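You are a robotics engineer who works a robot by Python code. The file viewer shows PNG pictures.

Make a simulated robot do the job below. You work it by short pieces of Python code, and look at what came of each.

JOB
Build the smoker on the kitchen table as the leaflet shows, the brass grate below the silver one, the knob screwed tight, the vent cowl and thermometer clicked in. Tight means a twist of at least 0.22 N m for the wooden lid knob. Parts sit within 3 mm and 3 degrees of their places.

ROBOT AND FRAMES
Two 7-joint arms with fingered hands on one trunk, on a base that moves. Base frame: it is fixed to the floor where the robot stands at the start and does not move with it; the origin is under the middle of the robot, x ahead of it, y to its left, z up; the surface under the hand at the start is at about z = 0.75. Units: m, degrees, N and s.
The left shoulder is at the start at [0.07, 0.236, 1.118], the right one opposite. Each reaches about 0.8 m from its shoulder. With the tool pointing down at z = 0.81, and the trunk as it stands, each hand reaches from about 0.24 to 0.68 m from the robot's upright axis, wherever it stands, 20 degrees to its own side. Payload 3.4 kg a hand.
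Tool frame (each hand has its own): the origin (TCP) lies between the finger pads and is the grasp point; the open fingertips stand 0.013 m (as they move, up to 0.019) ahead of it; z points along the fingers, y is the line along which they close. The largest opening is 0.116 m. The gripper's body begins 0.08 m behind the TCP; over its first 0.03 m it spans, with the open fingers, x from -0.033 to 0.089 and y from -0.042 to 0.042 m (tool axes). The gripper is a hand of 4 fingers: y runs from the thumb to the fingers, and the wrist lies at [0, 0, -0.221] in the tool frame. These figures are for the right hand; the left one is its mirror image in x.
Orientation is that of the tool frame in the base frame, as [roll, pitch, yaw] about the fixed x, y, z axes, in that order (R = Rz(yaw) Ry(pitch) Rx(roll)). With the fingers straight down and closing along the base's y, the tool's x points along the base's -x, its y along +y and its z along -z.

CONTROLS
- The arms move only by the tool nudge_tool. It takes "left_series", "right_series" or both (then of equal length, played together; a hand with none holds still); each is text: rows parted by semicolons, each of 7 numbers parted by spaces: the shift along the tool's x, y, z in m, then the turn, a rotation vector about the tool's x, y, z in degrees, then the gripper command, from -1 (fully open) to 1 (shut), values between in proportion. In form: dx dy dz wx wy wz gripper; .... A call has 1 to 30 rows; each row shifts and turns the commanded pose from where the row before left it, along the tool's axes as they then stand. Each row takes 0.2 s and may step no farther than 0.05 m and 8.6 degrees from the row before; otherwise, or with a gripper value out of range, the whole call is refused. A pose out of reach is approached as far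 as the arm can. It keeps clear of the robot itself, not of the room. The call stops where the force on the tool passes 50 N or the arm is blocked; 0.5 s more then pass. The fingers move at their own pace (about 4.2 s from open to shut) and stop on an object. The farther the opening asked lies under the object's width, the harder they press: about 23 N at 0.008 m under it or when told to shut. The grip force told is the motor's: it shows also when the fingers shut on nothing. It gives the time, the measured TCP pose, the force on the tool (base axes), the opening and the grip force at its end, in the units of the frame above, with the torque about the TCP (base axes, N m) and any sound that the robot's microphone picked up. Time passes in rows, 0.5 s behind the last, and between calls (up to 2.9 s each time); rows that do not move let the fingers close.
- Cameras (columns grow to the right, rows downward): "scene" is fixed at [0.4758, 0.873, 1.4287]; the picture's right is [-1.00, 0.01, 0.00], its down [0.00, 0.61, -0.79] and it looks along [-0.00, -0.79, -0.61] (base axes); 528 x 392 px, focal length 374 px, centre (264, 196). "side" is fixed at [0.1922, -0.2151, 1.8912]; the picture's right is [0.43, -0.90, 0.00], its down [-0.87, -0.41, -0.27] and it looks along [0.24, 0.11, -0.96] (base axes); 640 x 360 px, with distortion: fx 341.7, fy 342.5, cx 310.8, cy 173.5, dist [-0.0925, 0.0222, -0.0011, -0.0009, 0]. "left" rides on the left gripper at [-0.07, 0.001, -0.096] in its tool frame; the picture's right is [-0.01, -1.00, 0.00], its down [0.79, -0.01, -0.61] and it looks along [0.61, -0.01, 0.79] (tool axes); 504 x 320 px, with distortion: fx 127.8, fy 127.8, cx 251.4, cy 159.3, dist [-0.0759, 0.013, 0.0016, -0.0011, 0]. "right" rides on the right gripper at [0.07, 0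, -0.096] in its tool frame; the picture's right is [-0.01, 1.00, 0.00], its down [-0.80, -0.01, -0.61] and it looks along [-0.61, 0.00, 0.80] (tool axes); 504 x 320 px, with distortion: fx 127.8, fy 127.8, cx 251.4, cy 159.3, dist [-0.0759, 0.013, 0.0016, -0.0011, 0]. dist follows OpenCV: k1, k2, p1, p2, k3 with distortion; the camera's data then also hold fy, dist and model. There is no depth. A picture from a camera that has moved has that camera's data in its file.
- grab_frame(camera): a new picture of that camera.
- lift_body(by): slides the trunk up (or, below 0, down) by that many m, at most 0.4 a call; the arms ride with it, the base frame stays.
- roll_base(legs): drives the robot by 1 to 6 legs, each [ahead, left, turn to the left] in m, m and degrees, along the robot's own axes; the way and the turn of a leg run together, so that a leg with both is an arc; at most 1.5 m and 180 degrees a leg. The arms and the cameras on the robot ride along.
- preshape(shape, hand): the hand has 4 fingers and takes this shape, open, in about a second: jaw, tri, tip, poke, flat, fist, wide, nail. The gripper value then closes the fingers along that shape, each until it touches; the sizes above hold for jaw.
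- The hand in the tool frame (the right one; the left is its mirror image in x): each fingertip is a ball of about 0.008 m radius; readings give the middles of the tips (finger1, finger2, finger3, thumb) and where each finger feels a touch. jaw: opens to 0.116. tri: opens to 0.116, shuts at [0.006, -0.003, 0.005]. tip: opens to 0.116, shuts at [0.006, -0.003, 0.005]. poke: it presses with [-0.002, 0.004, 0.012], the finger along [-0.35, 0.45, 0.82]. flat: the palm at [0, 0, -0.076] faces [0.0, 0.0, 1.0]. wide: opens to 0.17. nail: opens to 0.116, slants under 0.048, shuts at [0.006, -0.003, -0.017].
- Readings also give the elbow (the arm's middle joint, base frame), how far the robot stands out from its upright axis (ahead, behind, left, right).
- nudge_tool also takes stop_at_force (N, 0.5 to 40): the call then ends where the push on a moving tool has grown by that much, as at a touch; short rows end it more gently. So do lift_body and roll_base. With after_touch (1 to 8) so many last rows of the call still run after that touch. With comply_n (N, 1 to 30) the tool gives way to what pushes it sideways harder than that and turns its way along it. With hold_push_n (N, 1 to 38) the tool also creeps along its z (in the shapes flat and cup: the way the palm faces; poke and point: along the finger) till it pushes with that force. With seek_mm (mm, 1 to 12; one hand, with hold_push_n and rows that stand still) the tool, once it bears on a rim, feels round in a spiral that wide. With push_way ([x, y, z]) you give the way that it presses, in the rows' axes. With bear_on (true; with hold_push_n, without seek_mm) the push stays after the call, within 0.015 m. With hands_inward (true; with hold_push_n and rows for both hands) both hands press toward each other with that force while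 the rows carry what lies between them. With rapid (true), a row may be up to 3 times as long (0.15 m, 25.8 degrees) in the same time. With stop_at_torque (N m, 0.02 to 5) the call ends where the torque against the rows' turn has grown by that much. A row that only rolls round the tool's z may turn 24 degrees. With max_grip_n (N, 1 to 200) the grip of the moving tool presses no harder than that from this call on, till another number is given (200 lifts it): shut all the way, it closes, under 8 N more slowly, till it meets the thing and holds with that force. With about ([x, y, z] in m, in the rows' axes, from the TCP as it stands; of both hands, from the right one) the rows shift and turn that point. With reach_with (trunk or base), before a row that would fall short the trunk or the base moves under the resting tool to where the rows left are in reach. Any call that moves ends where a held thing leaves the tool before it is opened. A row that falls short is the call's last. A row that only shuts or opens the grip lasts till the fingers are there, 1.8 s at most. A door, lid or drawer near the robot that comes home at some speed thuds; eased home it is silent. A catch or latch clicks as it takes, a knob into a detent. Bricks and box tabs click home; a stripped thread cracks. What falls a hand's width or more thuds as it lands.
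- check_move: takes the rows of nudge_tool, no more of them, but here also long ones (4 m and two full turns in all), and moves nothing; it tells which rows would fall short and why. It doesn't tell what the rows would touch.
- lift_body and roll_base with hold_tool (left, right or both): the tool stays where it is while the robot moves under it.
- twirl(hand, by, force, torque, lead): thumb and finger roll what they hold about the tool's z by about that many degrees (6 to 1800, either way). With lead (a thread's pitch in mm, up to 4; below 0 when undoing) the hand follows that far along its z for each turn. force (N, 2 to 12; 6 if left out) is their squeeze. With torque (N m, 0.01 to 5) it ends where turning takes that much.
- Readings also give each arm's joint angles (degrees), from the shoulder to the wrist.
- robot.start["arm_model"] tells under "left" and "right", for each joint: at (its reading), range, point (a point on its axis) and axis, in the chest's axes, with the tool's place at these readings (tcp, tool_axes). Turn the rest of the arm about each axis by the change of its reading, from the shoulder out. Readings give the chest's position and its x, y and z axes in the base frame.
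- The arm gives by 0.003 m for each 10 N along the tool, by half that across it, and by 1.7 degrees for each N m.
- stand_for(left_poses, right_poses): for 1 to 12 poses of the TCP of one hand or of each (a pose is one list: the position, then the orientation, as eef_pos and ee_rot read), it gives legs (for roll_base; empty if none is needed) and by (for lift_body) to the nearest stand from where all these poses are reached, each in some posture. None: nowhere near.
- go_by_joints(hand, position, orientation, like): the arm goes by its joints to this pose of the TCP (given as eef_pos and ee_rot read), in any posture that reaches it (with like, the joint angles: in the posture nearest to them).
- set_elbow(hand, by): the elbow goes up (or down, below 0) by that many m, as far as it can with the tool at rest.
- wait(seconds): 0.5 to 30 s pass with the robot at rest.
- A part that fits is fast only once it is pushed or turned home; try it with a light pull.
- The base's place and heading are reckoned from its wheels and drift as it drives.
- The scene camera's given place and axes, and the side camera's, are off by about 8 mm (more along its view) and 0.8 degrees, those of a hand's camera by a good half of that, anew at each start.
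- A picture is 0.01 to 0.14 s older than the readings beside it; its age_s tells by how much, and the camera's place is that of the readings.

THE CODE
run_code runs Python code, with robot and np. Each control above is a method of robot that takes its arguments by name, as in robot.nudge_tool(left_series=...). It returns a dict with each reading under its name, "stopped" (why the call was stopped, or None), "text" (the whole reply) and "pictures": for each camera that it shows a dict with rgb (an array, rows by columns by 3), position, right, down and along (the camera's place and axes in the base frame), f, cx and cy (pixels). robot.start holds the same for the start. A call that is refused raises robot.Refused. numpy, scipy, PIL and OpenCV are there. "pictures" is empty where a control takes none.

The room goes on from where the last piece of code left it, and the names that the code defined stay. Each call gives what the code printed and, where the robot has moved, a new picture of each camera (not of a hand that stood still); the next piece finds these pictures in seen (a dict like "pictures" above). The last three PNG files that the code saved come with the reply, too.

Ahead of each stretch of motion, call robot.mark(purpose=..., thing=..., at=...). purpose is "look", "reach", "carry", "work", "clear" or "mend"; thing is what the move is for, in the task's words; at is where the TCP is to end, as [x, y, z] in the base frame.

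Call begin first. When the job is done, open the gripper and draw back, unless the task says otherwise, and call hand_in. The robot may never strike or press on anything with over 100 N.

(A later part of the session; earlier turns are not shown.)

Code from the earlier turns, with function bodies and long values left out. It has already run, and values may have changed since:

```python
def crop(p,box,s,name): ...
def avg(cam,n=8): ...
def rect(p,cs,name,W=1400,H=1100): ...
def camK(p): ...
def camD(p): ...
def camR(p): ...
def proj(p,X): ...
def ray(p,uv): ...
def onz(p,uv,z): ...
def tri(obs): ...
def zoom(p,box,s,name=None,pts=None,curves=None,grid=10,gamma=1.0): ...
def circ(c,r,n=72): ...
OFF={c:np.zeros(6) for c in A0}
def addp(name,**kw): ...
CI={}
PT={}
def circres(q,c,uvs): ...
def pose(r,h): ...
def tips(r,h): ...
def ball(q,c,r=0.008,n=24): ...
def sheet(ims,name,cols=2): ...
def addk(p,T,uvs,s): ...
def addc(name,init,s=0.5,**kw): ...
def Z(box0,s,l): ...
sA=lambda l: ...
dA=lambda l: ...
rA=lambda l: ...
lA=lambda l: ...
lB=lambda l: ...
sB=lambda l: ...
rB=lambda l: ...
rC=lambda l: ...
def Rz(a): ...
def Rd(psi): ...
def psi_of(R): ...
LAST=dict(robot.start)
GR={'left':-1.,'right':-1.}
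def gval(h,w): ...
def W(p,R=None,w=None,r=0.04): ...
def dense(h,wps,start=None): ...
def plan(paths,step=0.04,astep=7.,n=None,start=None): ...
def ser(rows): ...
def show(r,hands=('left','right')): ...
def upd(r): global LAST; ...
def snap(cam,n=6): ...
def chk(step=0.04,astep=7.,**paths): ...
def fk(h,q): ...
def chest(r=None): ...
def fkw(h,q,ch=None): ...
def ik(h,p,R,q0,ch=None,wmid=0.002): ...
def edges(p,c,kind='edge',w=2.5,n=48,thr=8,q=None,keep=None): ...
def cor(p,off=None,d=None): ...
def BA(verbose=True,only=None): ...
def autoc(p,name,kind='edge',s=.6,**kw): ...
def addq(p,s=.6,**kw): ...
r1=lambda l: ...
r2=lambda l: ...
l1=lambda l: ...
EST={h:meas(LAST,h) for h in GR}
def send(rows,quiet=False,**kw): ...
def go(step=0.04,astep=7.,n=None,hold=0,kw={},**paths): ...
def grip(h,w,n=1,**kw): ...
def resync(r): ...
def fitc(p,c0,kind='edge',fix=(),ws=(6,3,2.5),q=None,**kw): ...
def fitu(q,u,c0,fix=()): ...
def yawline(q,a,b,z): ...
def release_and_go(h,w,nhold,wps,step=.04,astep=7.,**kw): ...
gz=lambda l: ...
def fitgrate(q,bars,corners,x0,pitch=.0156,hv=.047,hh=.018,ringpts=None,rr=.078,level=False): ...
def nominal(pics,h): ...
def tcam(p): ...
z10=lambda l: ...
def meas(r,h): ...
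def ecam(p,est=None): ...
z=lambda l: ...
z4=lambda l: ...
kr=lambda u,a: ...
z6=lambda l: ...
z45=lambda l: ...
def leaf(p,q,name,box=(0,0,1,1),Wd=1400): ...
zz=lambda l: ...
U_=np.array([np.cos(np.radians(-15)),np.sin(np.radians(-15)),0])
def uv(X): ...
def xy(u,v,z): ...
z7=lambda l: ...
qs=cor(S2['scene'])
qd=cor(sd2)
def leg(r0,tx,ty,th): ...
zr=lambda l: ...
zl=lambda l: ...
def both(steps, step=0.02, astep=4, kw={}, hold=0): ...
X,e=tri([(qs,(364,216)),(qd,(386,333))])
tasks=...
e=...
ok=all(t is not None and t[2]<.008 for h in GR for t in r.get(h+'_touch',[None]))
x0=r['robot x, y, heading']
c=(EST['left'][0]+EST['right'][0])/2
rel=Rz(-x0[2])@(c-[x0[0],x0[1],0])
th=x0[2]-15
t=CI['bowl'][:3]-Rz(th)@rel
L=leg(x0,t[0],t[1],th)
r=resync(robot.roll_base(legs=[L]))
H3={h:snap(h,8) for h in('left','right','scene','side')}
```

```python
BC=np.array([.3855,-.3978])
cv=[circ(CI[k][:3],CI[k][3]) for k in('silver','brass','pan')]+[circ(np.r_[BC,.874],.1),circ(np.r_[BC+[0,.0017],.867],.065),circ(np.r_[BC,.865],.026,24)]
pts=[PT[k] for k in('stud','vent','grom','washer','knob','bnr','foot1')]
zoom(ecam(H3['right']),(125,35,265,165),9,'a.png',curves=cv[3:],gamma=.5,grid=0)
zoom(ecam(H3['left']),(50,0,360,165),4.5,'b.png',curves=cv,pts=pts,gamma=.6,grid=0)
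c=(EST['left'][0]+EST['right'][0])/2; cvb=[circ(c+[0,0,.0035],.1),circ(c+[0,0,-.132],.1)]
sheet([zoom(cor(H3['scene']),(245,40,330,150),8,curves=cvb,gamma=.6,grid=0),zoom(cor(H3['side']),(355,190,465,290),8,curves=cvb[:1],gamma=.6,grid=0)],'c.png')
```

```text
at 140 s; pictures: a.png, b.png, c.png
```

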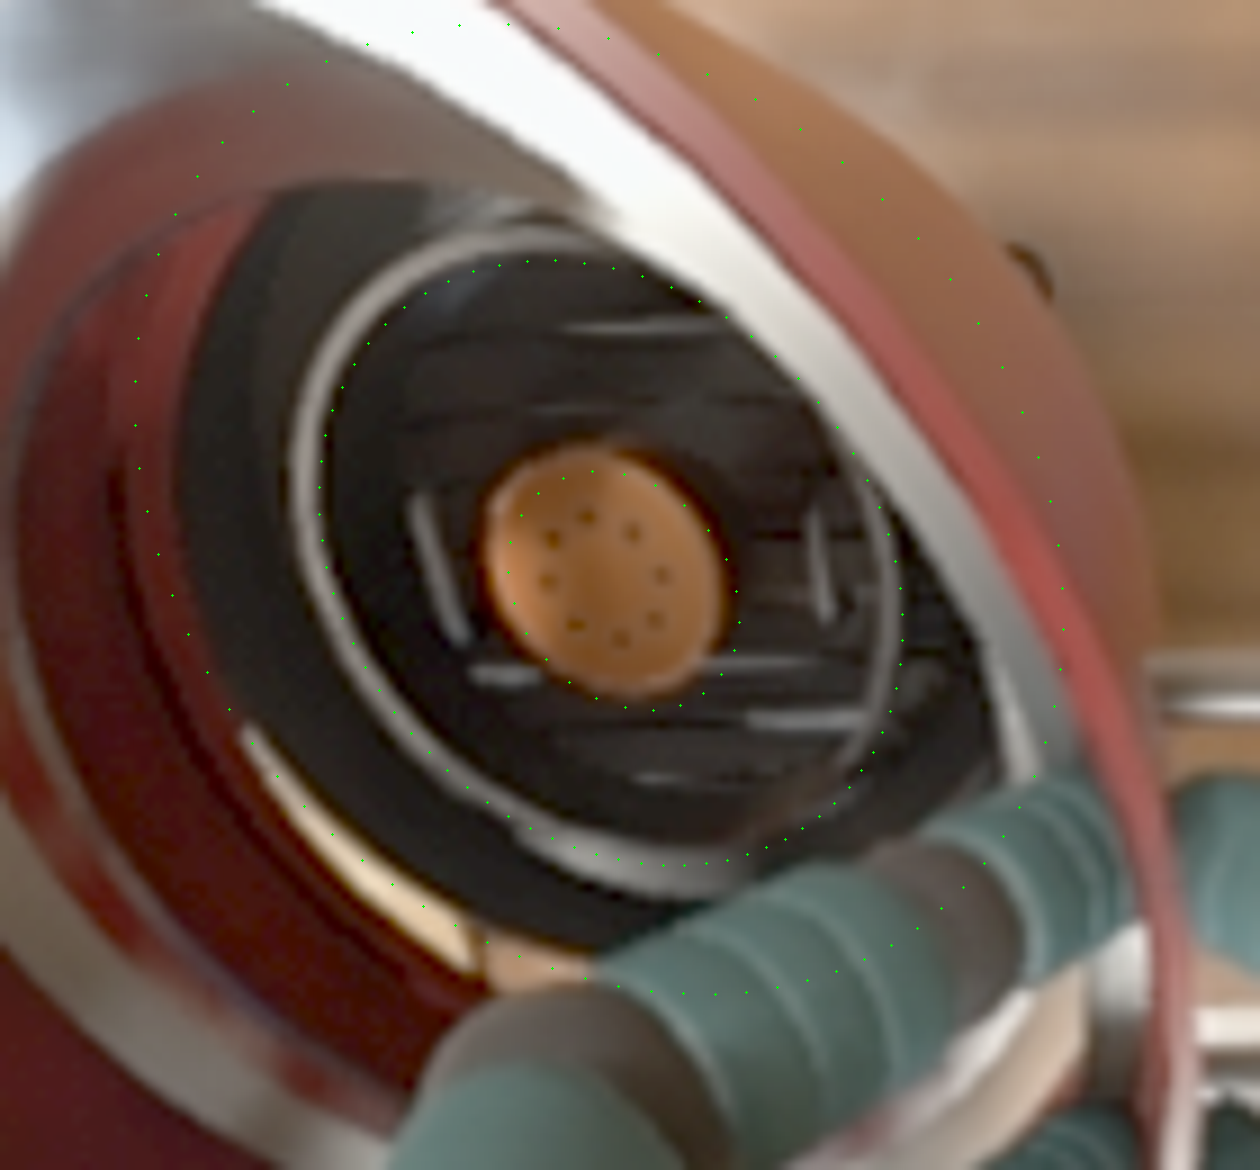

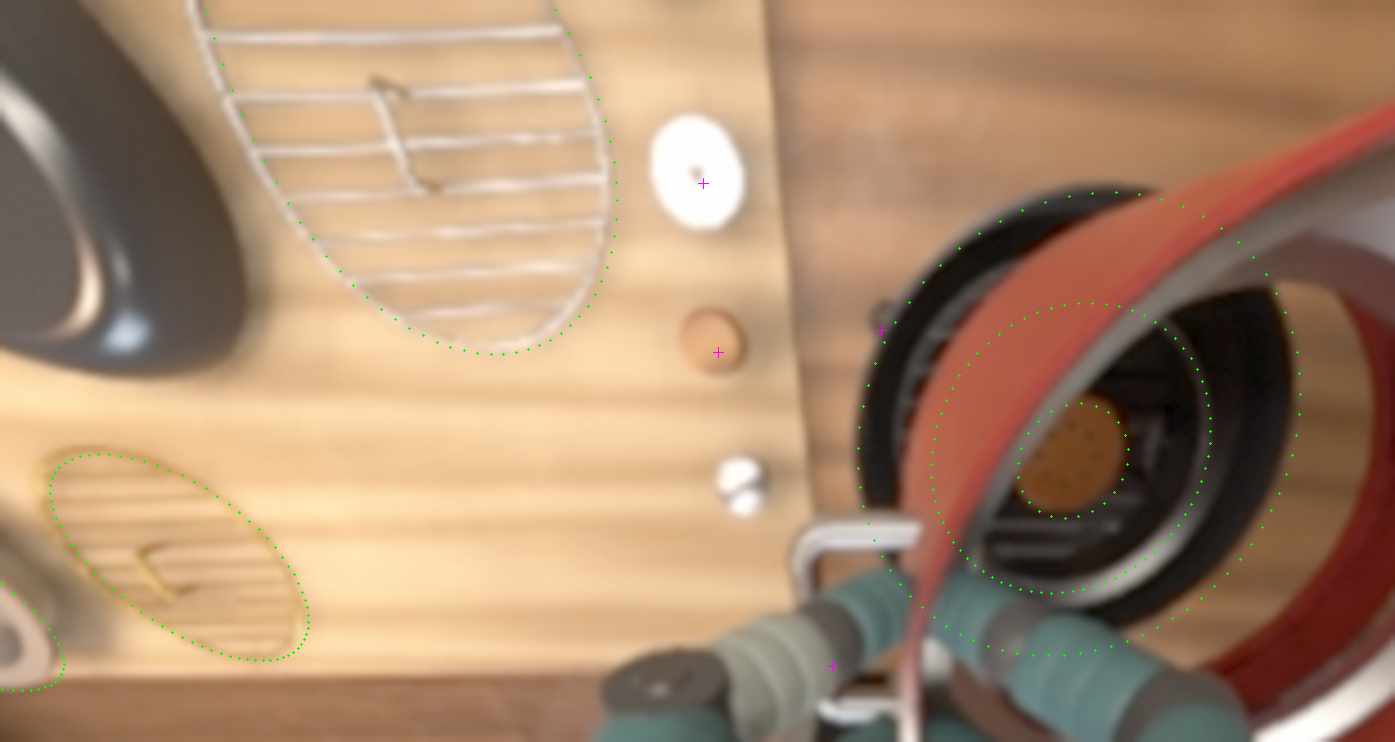

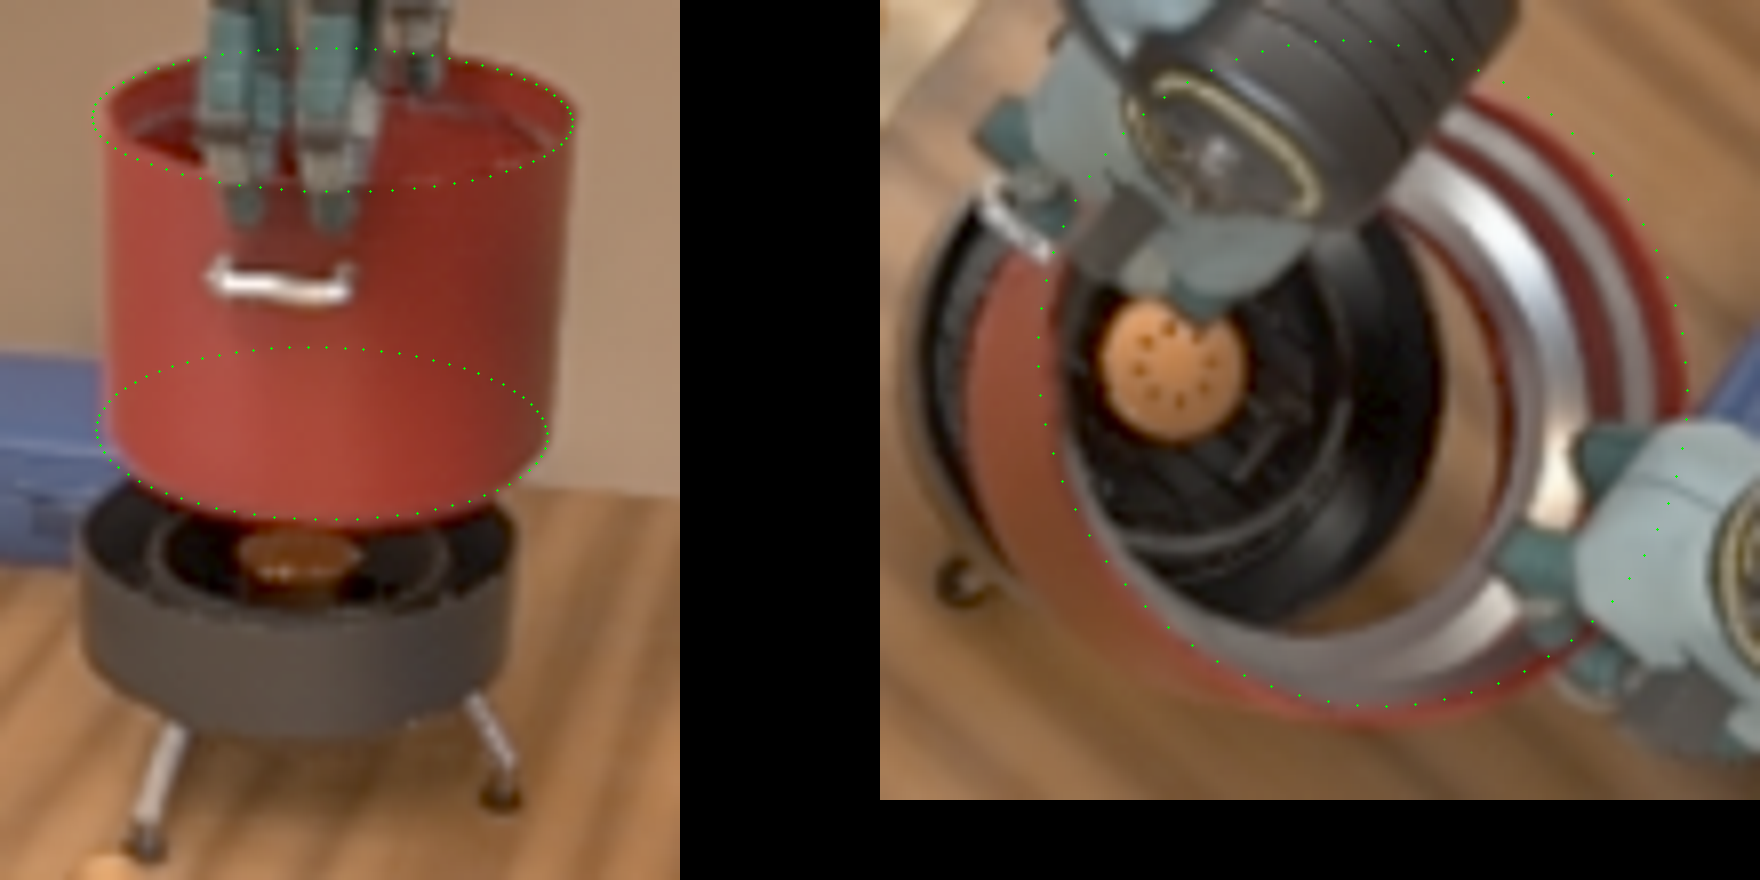

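```python
qr,ql=ecam(H3['right']),ecam(H3['left'])
za=lambda l:Z((125,35),9,l); zb=lambda l:Z((50,0),4.5,l)
print('right: cup',onz(qr,za([(587,516),(633,532),(662,575),(655,619),(620,637),(576,624),(547,581),(553,539)]),.8665).mean(0))
fitu(qr,za([(305,480),(530,238),(380,285),(340,640),(430,765),(888,600),(855,750)]),[.385,-.396,.867,.065],fix=(2,))
print('left')
fitu(ql,zb([(855,450),(1100,183),(960,245),(890,330),(1293,400),(1260,510),(1135,623),(1275,295)]),[.385,-.396,.874,.1],fix=(2,))
for n,u_ in dict(washer=(697,173),knob=(712,343)).items(): print(n,onz(ql,zb([u_]),PT[n][2])-PT[n])
cs_=fitu(ql,zb([(195,10),(255,155),(355,285),(490,349),(606,190),(562,30),(580,290)]),CI['silver'],fix=(2,)); print(cs_-CI['silver'])
cs_=fitu(ql,zb([(40,480),(95,448),(303,620),(255,657),(130,600),(220,505)]),CI['brass'],fix=(2,)); print(cs_-CI['brass'])
print('edge yaw',yawline(ql,*zb([(766,0),(808,500)]),.7575)+90)
print('mid',c)
print('side'); zs=lambda l:Z((355,190),8,[(x-880,y) for x,y in l])
fitu(cor(H3['side']),zs([(1037,350),(1090,560),(1230,695),(1380,731),(1560,665),(1682,400),(1620,215),(1480,95)]),[.37,-.42,1.0505,.1],fix=(2,))
print('scene'); zs=lambda l:Z((245,40),8,l)
fitu(cor(H3['scene']),zs([(101,112),(579,115),(170,68),(500,68),(170,165),(450,176),(530,157)]),[.37,-.42,1.0505,.1],fix=(2,))
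```

```text
right: cup [ 0.3906 -0.3962  0.8665]
  fit [ 0.3896 -0.3943  0.867   0.0654] rms px 0.39
left
  fit [ 0.3907 -0.3971  0.874   0.0971] rms px 0.60
washer [[0.0047 0.0015 0.    ]]
knob [[0.0051 0.0012 0.    ]]
  fit [ 0.6059 -0.1219  0.7602  0.0917] rms px 0.35
[ 0.0049  0.0028  0.     -0.0007]
  fit [0.4741 0.2375 0.7594 0.0827] rms px 0.62
[ 0.0048  0.0025  0.     -0.0006]
edge yaw -15.892712949484604
mid [ 0.3759 -0.4165  1.0474]
side
  fit [ 0.3691 -0.4181  1.0505  0.0995] rms px 0.22
scene
  fit [ 0.3726 -0.4235  1.0505  0.0991] rms px 0.34
at 140 s; pictures: none, as the robot has not moved
```

```python
r=both([([.0147,.0203,-.012],.2),([.0147,.0203,-.027],.2)],step=.01)
H4={h:snap(h,8) for h in('left','right','scene','side')}
c=(EST['left'][0]+EST['right'][0])/2; print('mid',c)
cc,u,e=fitc(H4['right'],[.3904,-.3962,.865,.026],fix=(2,),ws=(2.5,1.5),q=ecam(H4['right']),thr=3); print('cup from right',cc,e,len(u))
cc,u,e=fitc(H4['left'],[.3904,-.3962,.865,.026],fix=(2,3),ws=(2.5,1.5),q=ecam(H4['left']),thr=3,keep=lambda u,a:150<a<340); print('cup from left',cc,e,len(u))
cvb=[circ(np.r_[BC,c[2]+.0035],.0995),circ(np.r_[BC,c[2]-.132],.0995)]
sheet([zoom(cor(H4['scene']),(245,40,330,150),8,curves=cvb,gamma=.6,grid=0),zoom(cor(H4['side']),(355,190,465,290),8,curves=cvb[:1],gamma=.6,grid=0)],'c.png')
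```

```text
miss mm left [-0.3  1.9 -0.7]
  miss mm right [ 1.2  1.4 -0.2]
t 141.9 stopped: None
  left [ 0.4157 -0.3016  1.0202] psi -15.8 z [-0.001  0.004 -1.   ] F [1.9, 5.8, -3.1] T [-0.01, 0.05, 0.19] w 0.0 gf 23.1 q [106.8, 28.1, -109.8, 107.3, -79.1, 74.9, -0.2]
  right [ 0.3674 -0.4869  1.0201] psi 164.1 z [-0.001 -0.005 -1.   ] F [-2.1, -6.0, -3.2] T [-0.05, 0.03, 0.08] w 0.0 gf 22.4 q [82.4, 36.4, -82.6, 99.9, -95.9, 94.1, -41.5]
   left_touch : [[-0.0184, 0.0025, 0.0037], [0.0172, 0.0013, 0.0033], [0.0181, -0.003, 0.0045], [-0.0192, -0.0001, 0.0043]]
   right_touch : [[0.0187, 0.0021, 0.0046], [-0.0178, 0.0034, 0.0046], [-0.0194, -0.0015, 0.0039], [0.019, -0.0009, 0.0043]]
   left joints allow a turn about the tool's z of : [170.0, -190.0]
   right joints allow a turn about the tool's z of : [210.0, -130.0]
mid [ 0.3907 -0.3956  1.0202]
cup from right [ 0.3903 -0.3963  0.865   0.0256] 0.1025197178174963 48
cup from left [ 0.3902 -0.3957  0.865   0.026 ] 0.14999042582502237 24
at 142 s; pictures: scene, right, left, side, c.png
```

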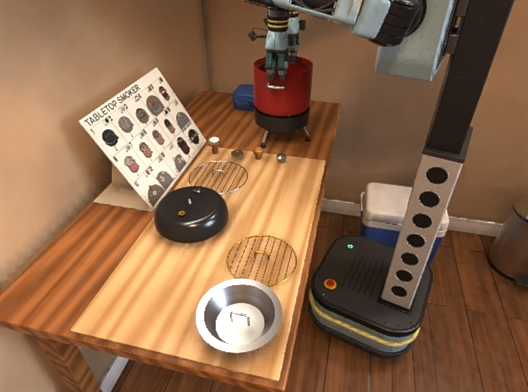

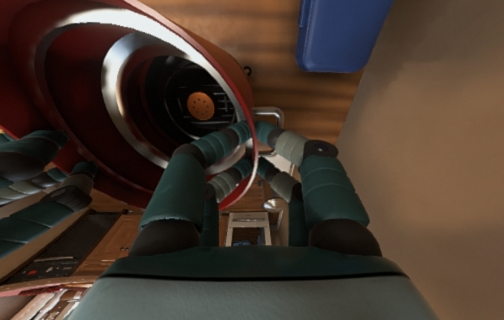

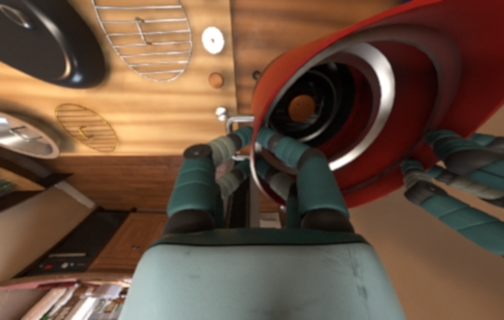

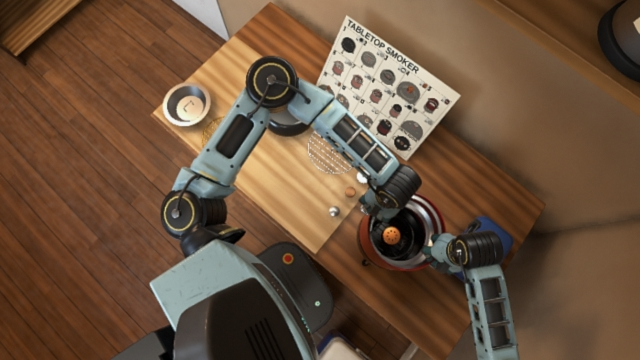

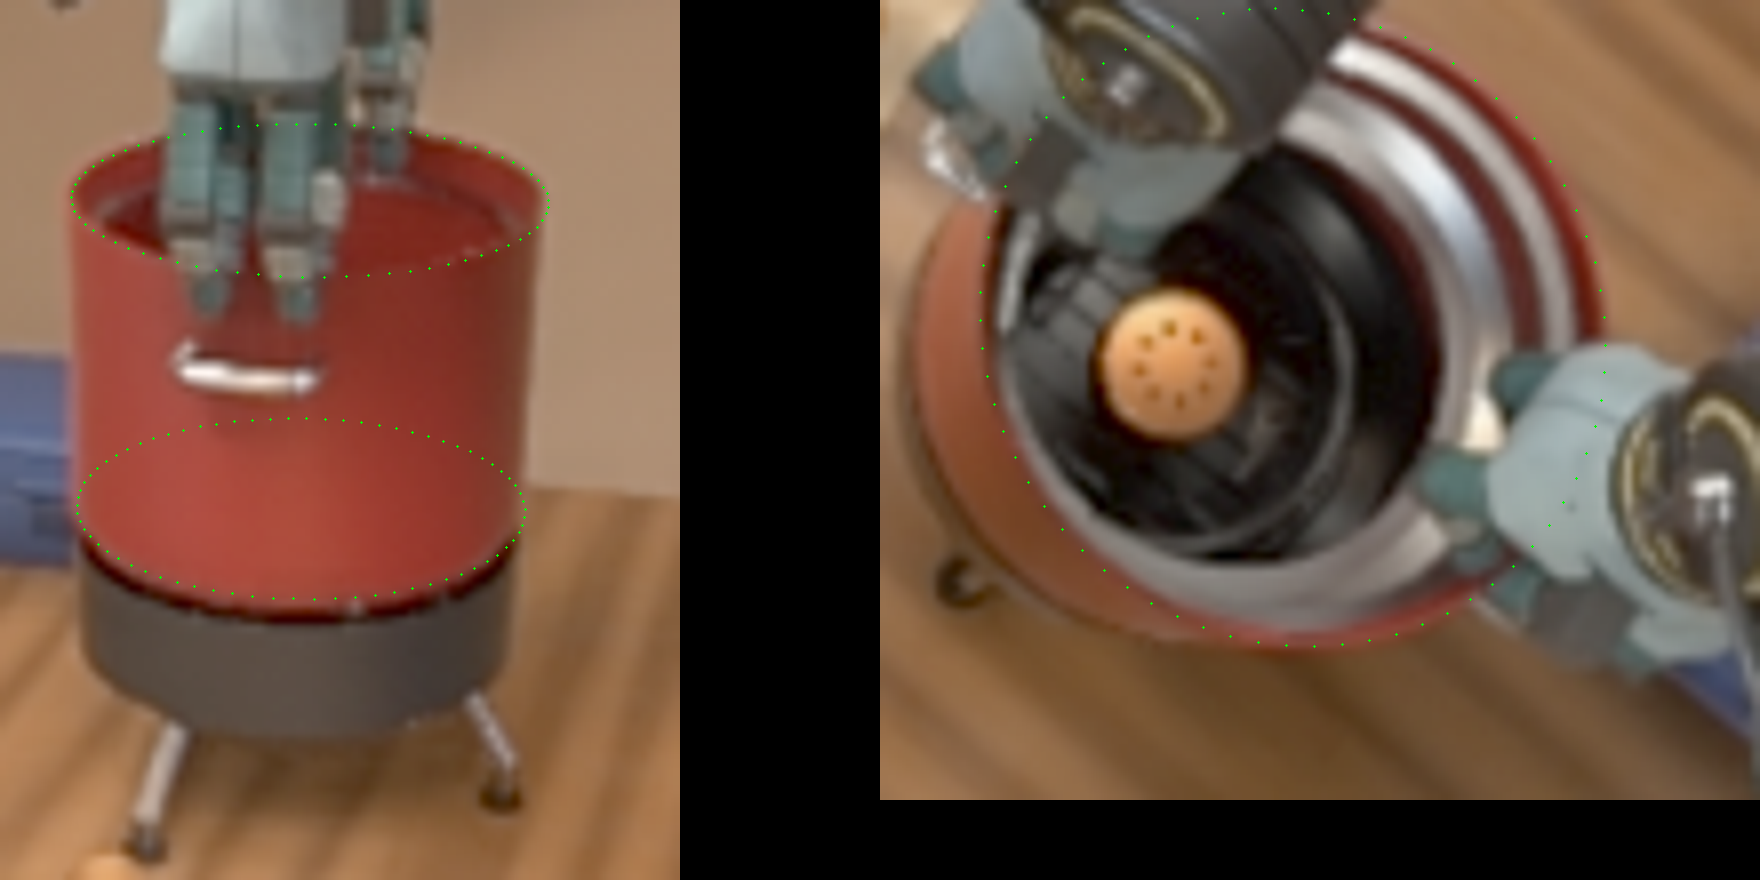

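```python
r=both([([-.0003,-.0003,-.02],0)],step=.004,kw=dict(stop_at_force=4))
H5={h:snap(h,6) for h in('scene','side')}
c=(EST['left'][0]+EST['right'][0])/2; print('mid',c)
cvb=[circ(np.r_[BC,c[2]+.0035],.0995)]
sheet([zoom(cor(H5['scene']),(245,40,330,150),8,curves=cvb,gamma=.6,grid=0),zoom(cor(H5['side']),(355,190,465,290),8,curves=cvb[:1],gamma=.6,grid=0)],'c.png')
```

```text
miss mm left [ 1.  -0.2  4.1]
  miss mm right [0.  0.4 4.6]
t 144.0 stopped: stopped in row 8 (left hand): the force on the tool changed by as much as was asked; the commanded pose now lies on the row's line, as far along as the tool got
  left [ 0.4158 -0.3044  1.0049] psi -15.5 z [-0.003  0.003 -1.   ] F [2.4, 4.2, -2.7] T [0.03, 0.01, 0.12] w 0.0 gf 23.0 q [105.2, 27.5, -110.8, 106.7, -80.7, 73.5, 0.3]
  right [ 0.3659 -0.4886  1.005 ] psi 164.0 z [ 0.001 -0.004 -1.   ] F [-1.5, -4.5, -2.9] T [-0.02, -0.03, 0.03] w 0.0 gf 22.6 q [81.0, 36.6, -83.4, 99.7, -97.4, 92.4, -41.8]
   left_touch : [[-0.0175, 0.0027, 0.0038], [0.0183, -0.0003, 0.0042], [0.0186, -0.0025, 0.0046], [-0.0193, -0.0023, 0.0036]]
   right_touch : [[0.0179, 0.0017, 0.0039], [-0.0177, 0.0034, 0.0044], [-0.0185, -0.002, 0.0039], [0.0188, -0.0005, 0.0041]]
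   left joints allow a turn about the tool's z of : [170.0, -190.0]
   right joints allow a turn about the tool's z of : [210.0, -130.0]
   stopped in row 8 (left hand) : the force on the tool changed by as much as was asked; the commanded pose now lies on the row's line, as far along as the tool got
mid [ 0.391  -0.3958  1.0046]
at 144 s; pictures: scene, right, left, side, c.png
```

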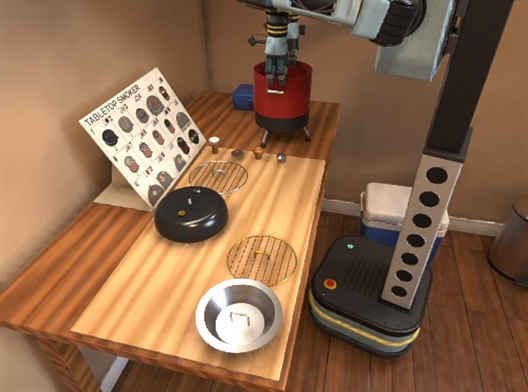

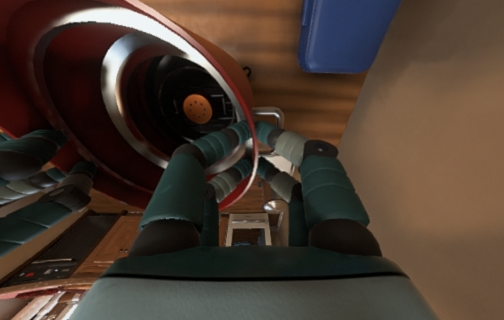

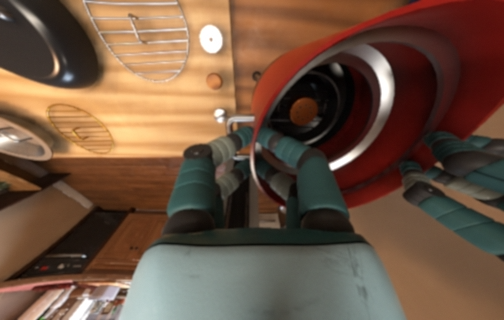

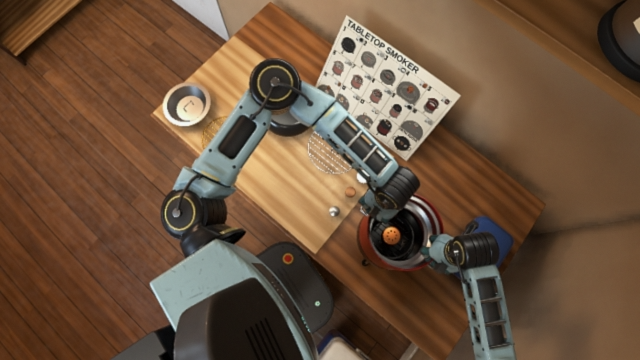

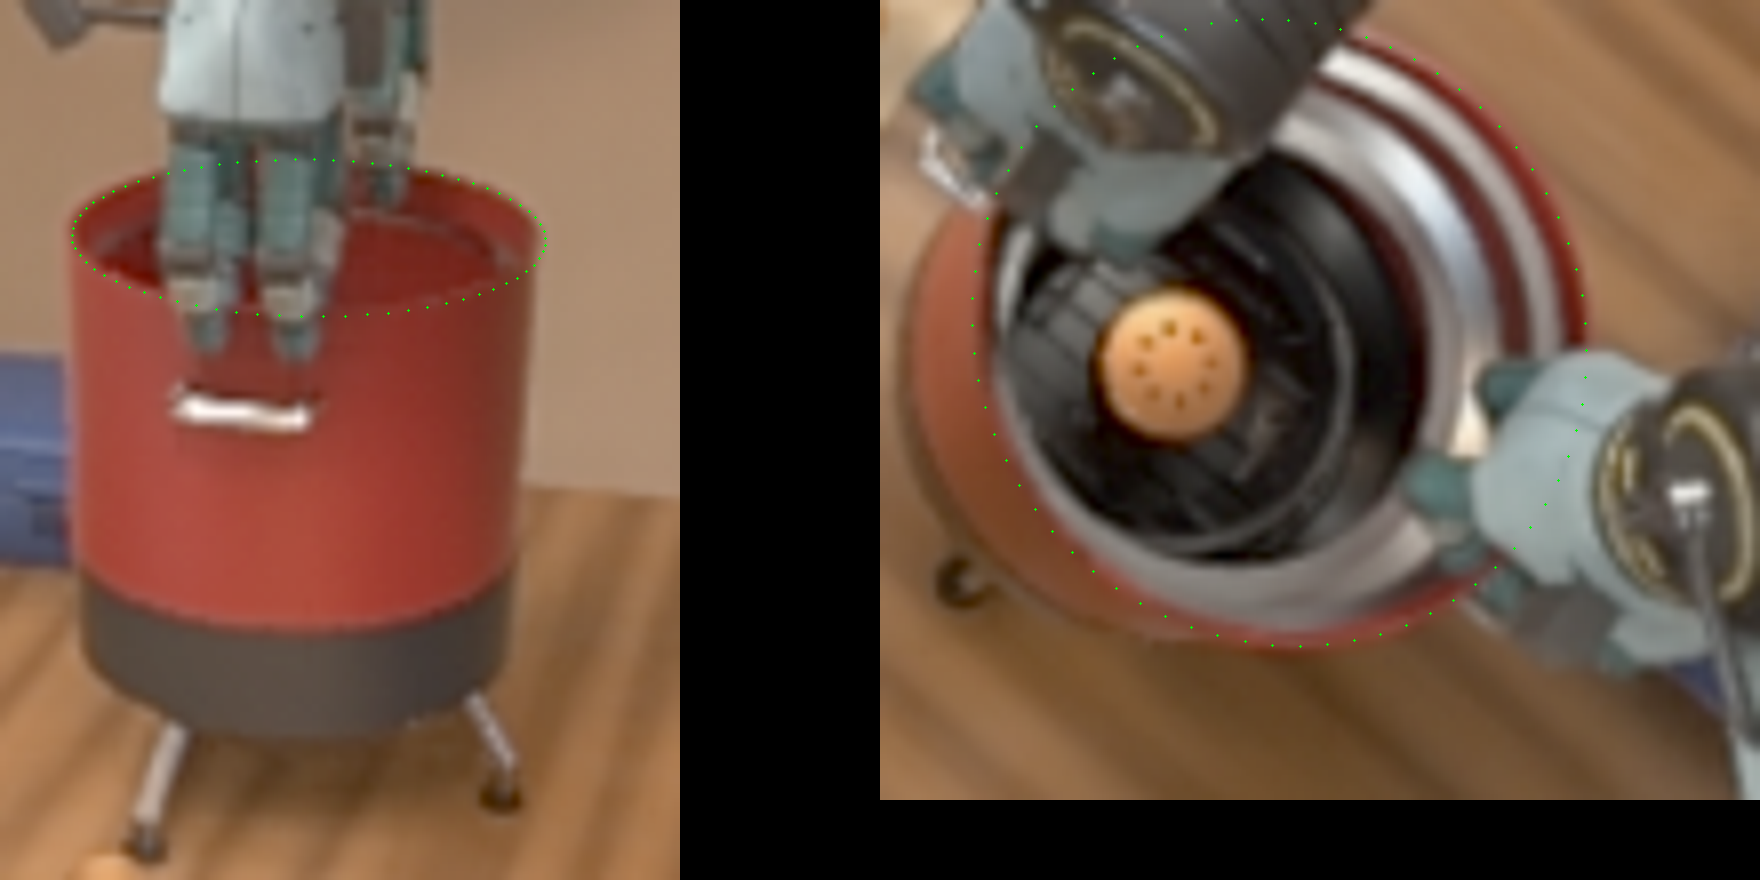

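```python
DR=np.array([.005,.0019,0])
SC=np.array([.3905,-.396])
def chk(step=0.04,astep=7.,**paths):
    rows=plan(paths,step,astep,start=EST); print('rows',len(next(iter(rows.values()))))
    t=robot.check_move(**{h+'_series':ser(x[:30]) for h,x in rows.items()})['text']
    print('\n'.join(l for l in t.split('\n') if 'fingertips' not in l))
robot.mark(purpose='clear',thing='red barrel',at=(EST['left'][0]+[0,0,.04]).round(3).tolist())
r=send({h:np.array([[0,0,.001,0,0,0,1],[0,0,0,0,0,0,gval(h,.02)]]) for h in GR})
ph=(PT['panh1']+PT['panh2'])/2+DR; tp=ph-.019*U_; print(ph,uv(ph))
pl=EST['left'][0]
chk(step=.08,left=[W(pl+[0,0,.05],-15,r=.04),W([tp[0],tp[1],.92],-15,r=.08),W([tp[0],tp[1],.794],-15)])
```

```text
miss mm left [-0.9 -2.2 -0.9]
  miss mm right [0.1 2.5 0.3]
t 145.9 stopped: None
  left [ 0.4148 -0.306   1.0022] psi -15.7 z [ 0.  0. -1.] F [0.2, -0.2, 0.6] T [0.01, 0.0, -0.02] w 0.0201 gf 0.0 q [104.9, 27.1, -110.8, 106.2, -80.9, 73.3, 0.1]
  right [ 0.3662 -0.4859  1.0044] psi 164.0 z [-0.    -0.002 -1.   ] F [-0.2, -0.4, -0.1] T [0.02, 0.0, 0.01] w 0.021 gf 0.2 q [80.8, 36.3, -83.5, 99.7, -97.4, 92.2, -41.6]
   left joints allow a turn about the tool's z of : [170.0, -190.0]
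   right joints allow a turn about the tool's z of : [210.0, -130.0]
[0.5199 0.4127 0.7893] [[0.3954 0.5332 0.7893]]
rows 14
every row is in reach
at 146 s; pictures: scene, right, left, side
```

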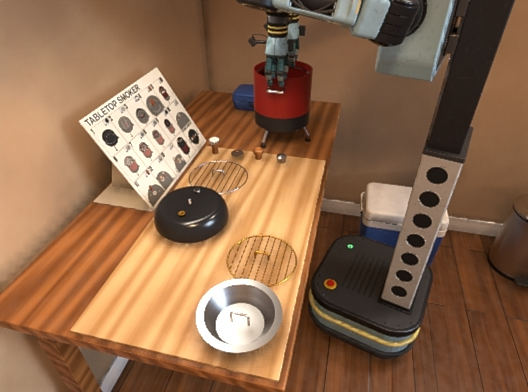

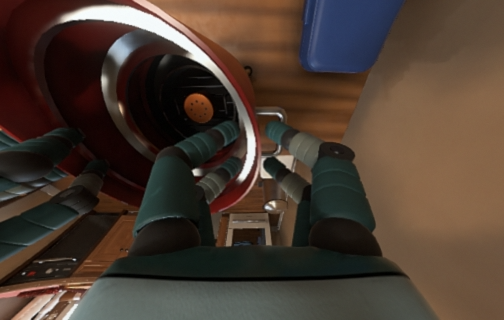

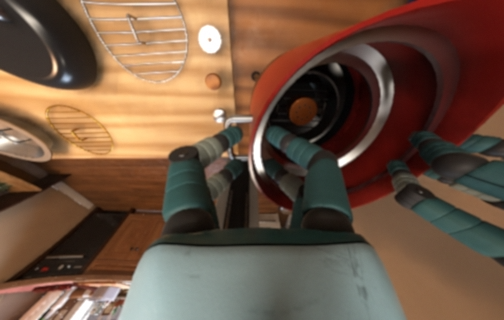

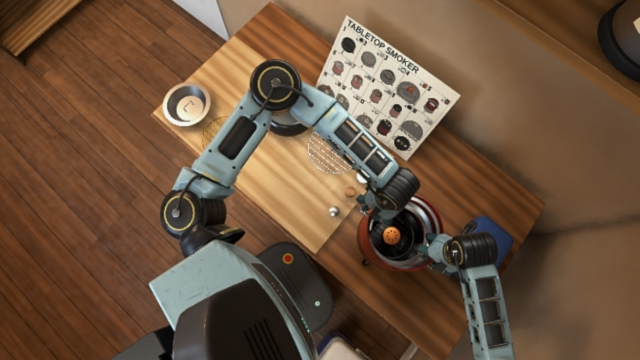

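```python
robot.mark(purpose='reach',thing='water pan, by its handle',at=[tp[0],tp[1],.794])
pl=EST['left'][0]; pr=EST['right'][0]
r=go(step=.045,left=[W(pl+[0,0,.055],-15,r=.035),W([tp[0],tp[1],.92],-15,r=.1),W([tp[0],tp[1],.825],-13)],right=[W(pr+[0,0,.06],165,r=.03),W(xy(.47,-.47,1.09),165)])
P1={h:snap(h,8) for h in('left','right','scene','side')}
zoom(ecam(P1['left']),(160,30,350,200),6,'a.png',pts=[PT['panh1']+DR,PT['panh2']+DR],curves=[circ(CI['pan'][:3]+DR,.0854)],grid=0)
sheet([zoom(cor(P1['scene']),(245,40,330,150),8,curves=[circ(np.r_[BC,1.007],.0995)],gamma=.6,grid=0),zoom(cor(P1['side']),(355,185,465,290),8,curves=[circ(np.r_[BC,1.007],.0995)],gamma=.6,grid=0)],'c.png')
```

```text
miss mm left [ 3.2  1.1 -0.3]
  miss mm right [ 0.4  3.8 -0.6]
t 151.6 stopped: None
  left [0.5039 0.4181 0.825 ] psi -13.2 z [-0.001 -0.003 -1.   ] F [-0.1, 0.0, 0.2] T [0.01, 0.03, 0.01] w 0.02 gf 0.0 q [127.4, 117.8, -141.1, 54.7, -94.1, 67.0, -127.5]
  right [ 0.3322 -0.5709  1.0897] psi 165.0 z [-0.001 -0.003 -1.   ] F [-0.9, 0.5, 0.4] T [0.0, -0.03, 0.02] w 0.021 gf 0.0 q [87.8, 48.2, -77.1, 98.4, -89.9, 101.3, -55.4]
   left joints allow a turn about the tool's z of : [40.0, -300.0]
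   right joints allow a turn about the tool's z of : [220.0, -110.0]
at 152 s; pictures: scene, right, left, side, a.png, c.png
```

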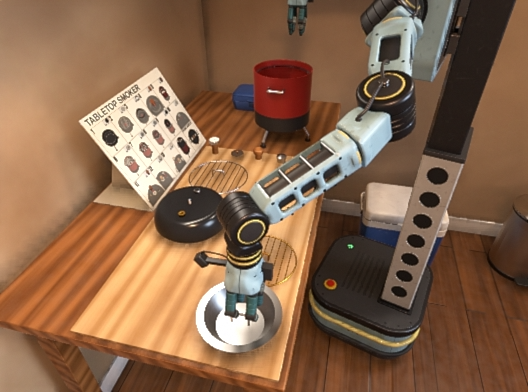

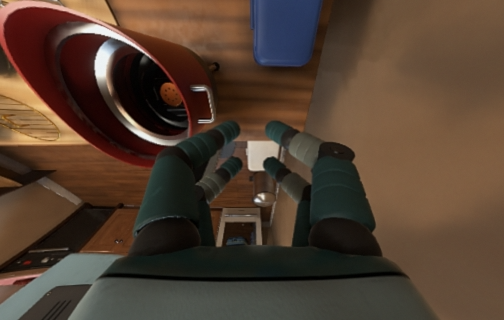

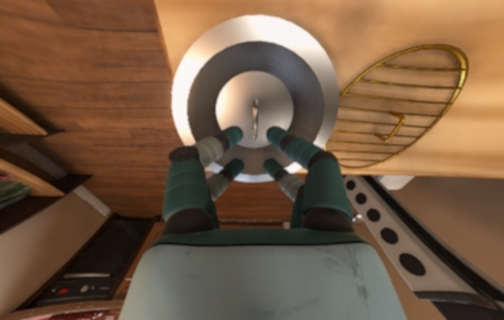

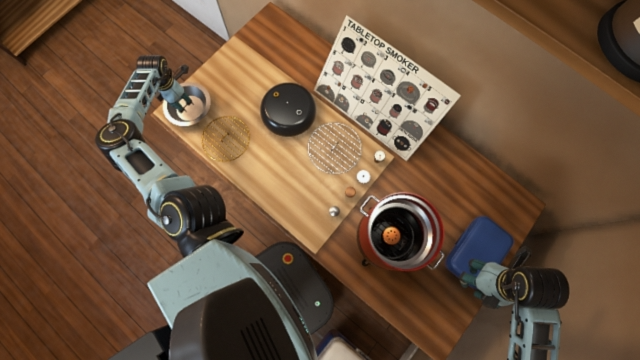

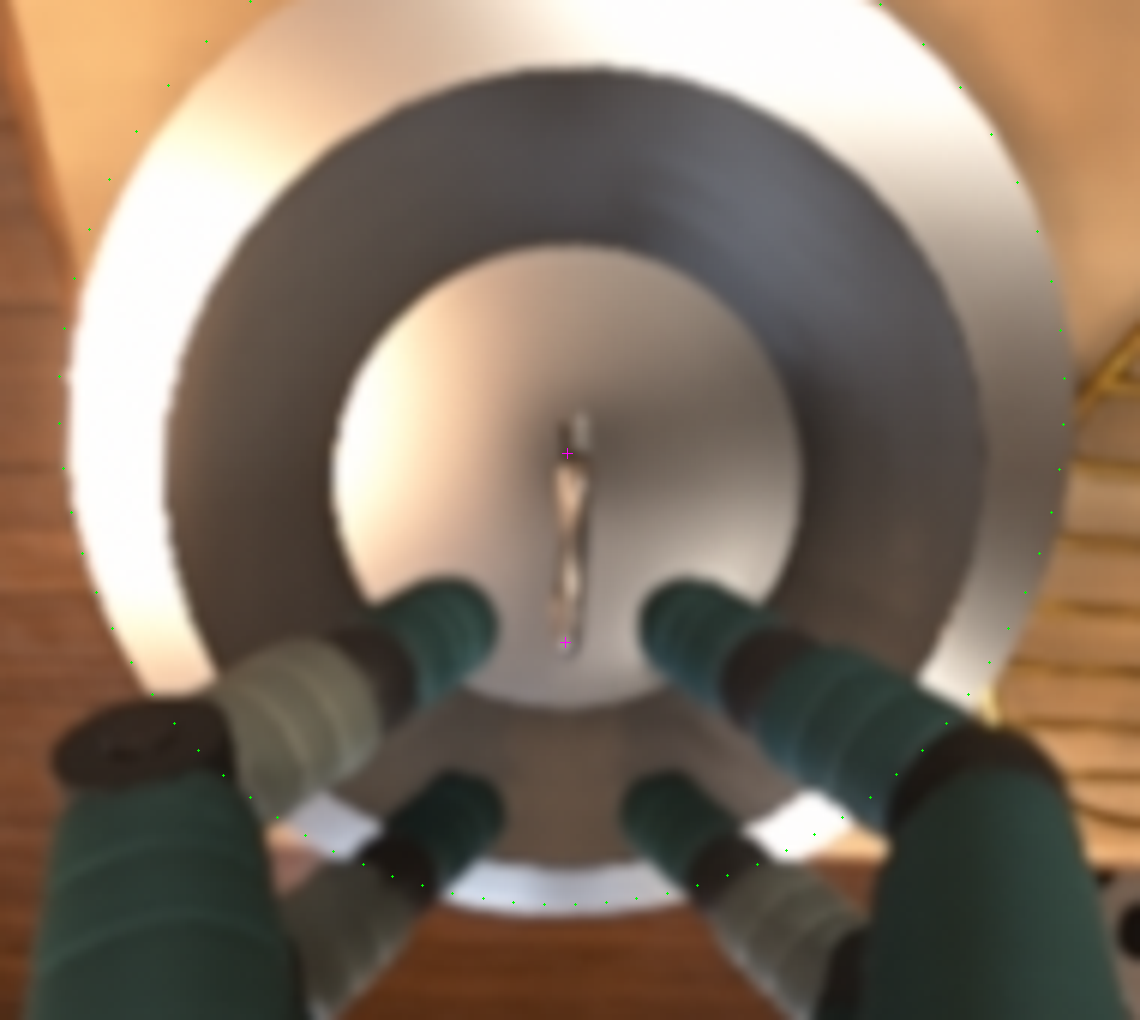

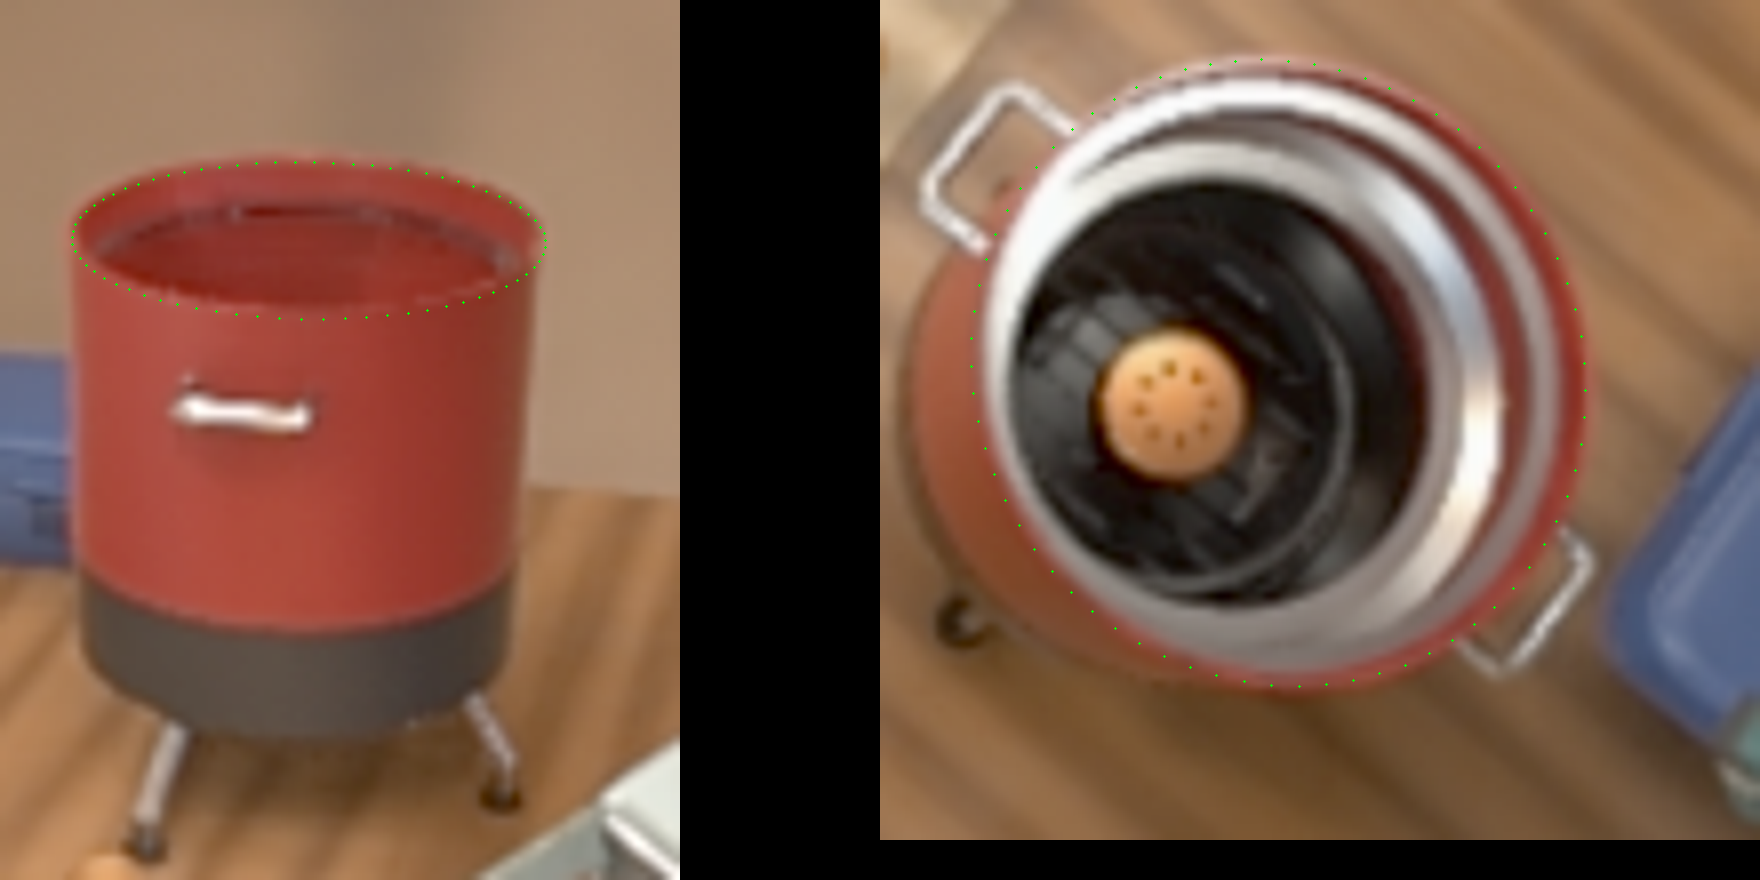

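```python
zs=lambda l:Z((355,185),8,[(x-880,y) for x,y in l])
Hh=onz(cor(P1['side']),zs([(1010,88),(927,200),(1588,563),(1502,676)]),.979); d=Hh[:2].mean(0)-Hh[2:].mean(0); print('barrel yaw',np.degrees(np.arctan2(d[1],d[0]))-90,Hh.mean(0))
ql=ecam(P1['left']); p,R=EST['left']; z6=lambda l:Z((160,30),6,l)
kf=lambda u,a:u[1]<125 or 238<u[0]<270
c1,u,e=fitc(P1['left'],np.r_[CI['pan'][:3]+DR,.0854],fix=(2,),ws=(4,2.5),q=ql,keep=kf); print(c1,e,len(u))
c2,u,e=fitc(P1['left'],np.r_[c1[:2],.7605,.05],fix=(2,),ws=(4,2.5),q=ql,keep=kf); print(c2,e,len(u))
hh=onz(ql,z6([(571,462),(566,645)]),.7893); print(hh,hh.mean(0),np.linalg.norm(hh[0]-hh[1]),np.degrees(np.arctan2(*(hh[0]-hh[1])[[1,0]])))
print(onz(ql,z6([(575,425)]),.7605))
print(LAST['left_fingertips'],proj(ql,p+np.array(LAST['left_fingertips'])@R.T),z6([(445,628),(692,630),(462,812),(668,812)]))
```

```text
barrel yaw -15.434607725962877 [ 0.3836 -0.3972  0.979 ]
[0.5175 0.4122 0.7962 0.0865] 0.24166727984418843 28
[0.5181 0.4124 0.7605 0.0497] 0.14855292834255152 36
[[0.5361 0.4085 0.7893]
 [0.5019 0.4166 0.7893]] [0.519  0.4126 0.7893] 0.03514593605264807 -13.351021195307426
[[0.5356 0.4071 0.7605]]
[[-0.0189, 0.0179, 0.004], [0.0195, 0.0177, 0.0037], [0.0186, -0.0186, 0.005], [-0.0184, -0.0185, 0.005]] [[233.0121 133.7133]
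 [235.9068 166.5531]
 [269.6697 165.3928]
 [273.4151 134.1276]] [(233.66666666666669, 134.16666666666669), (274.8333333333333, 134.5), (236.5, 164.83333333333334), (270.8333333333333, 164.83333333333334)]
at 152 s; pictures: none, as the robot has not moved
```

```python
OFF['left'][0]-=.0007
def tcp_for(X,psi,off=(-.019,0,.0045)): return np.array(X)-Rd(psi)@np.array(off)
t=tcp_for([.518,.413,.788],-13.2)
r=go(step=.012,left=[W(t+[0,0,.015],-13.2,.016),W(t,-13.2,.016)])
if not r['stopped']:
    r=grip('left',0,2,max_grip_n=23); print(r['left_fingertips'])
    P2=snap('left',6); zoom(ecam(P2),(190,70,320,200),7,'a.png',grid=0)
```

```text
miss mm left [ 3.  -0.3 -2.7]
t 153.2 stopped: None
  left [0.502  0.4166 0.7897] psi -13.2 z [-0.001 -0.003 -1.   ] F [0.0, -0.3, 0.7] T [-0.02, -0.01, 0.0] w 0.0159 gf 0.0 q [143.0, 122.2, -146.0, 47.7, -104.4, 68.0, -131.2]
   left joints allow a turn about the tool's z of : [40.0, -310.0]
  miss mm left [-0.2 -0.2  0.3]
t 155.5 stopped: None
  left [0.5019 0.4163 0.79  ] psi -13.2 z [-0.002 -0.003 -1.   ] F [0.2, -0.1, 0.7] T [0.01, 0.02, -0.01] w 0.0 gf 23.2 q [142.7, 122.3, -145.8, 48.1, -104.4, 68.0, -131.0]
   left_mean force : [0.13, -0.24, 0.08]
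   right_mean force : [-0.07, -0.06, -0.06]
   left joints allow a turn about the tool's z of : [40.0, -310.0]
[[-0.0196, 0.0077, 0.0053], [0.0195, 0.0053, 0.004], [0.019, -0.0053, 0.004], [-0.0183, 0.0, 0.002]]
at 156 s; pictures: scene, left, side, a.png
```

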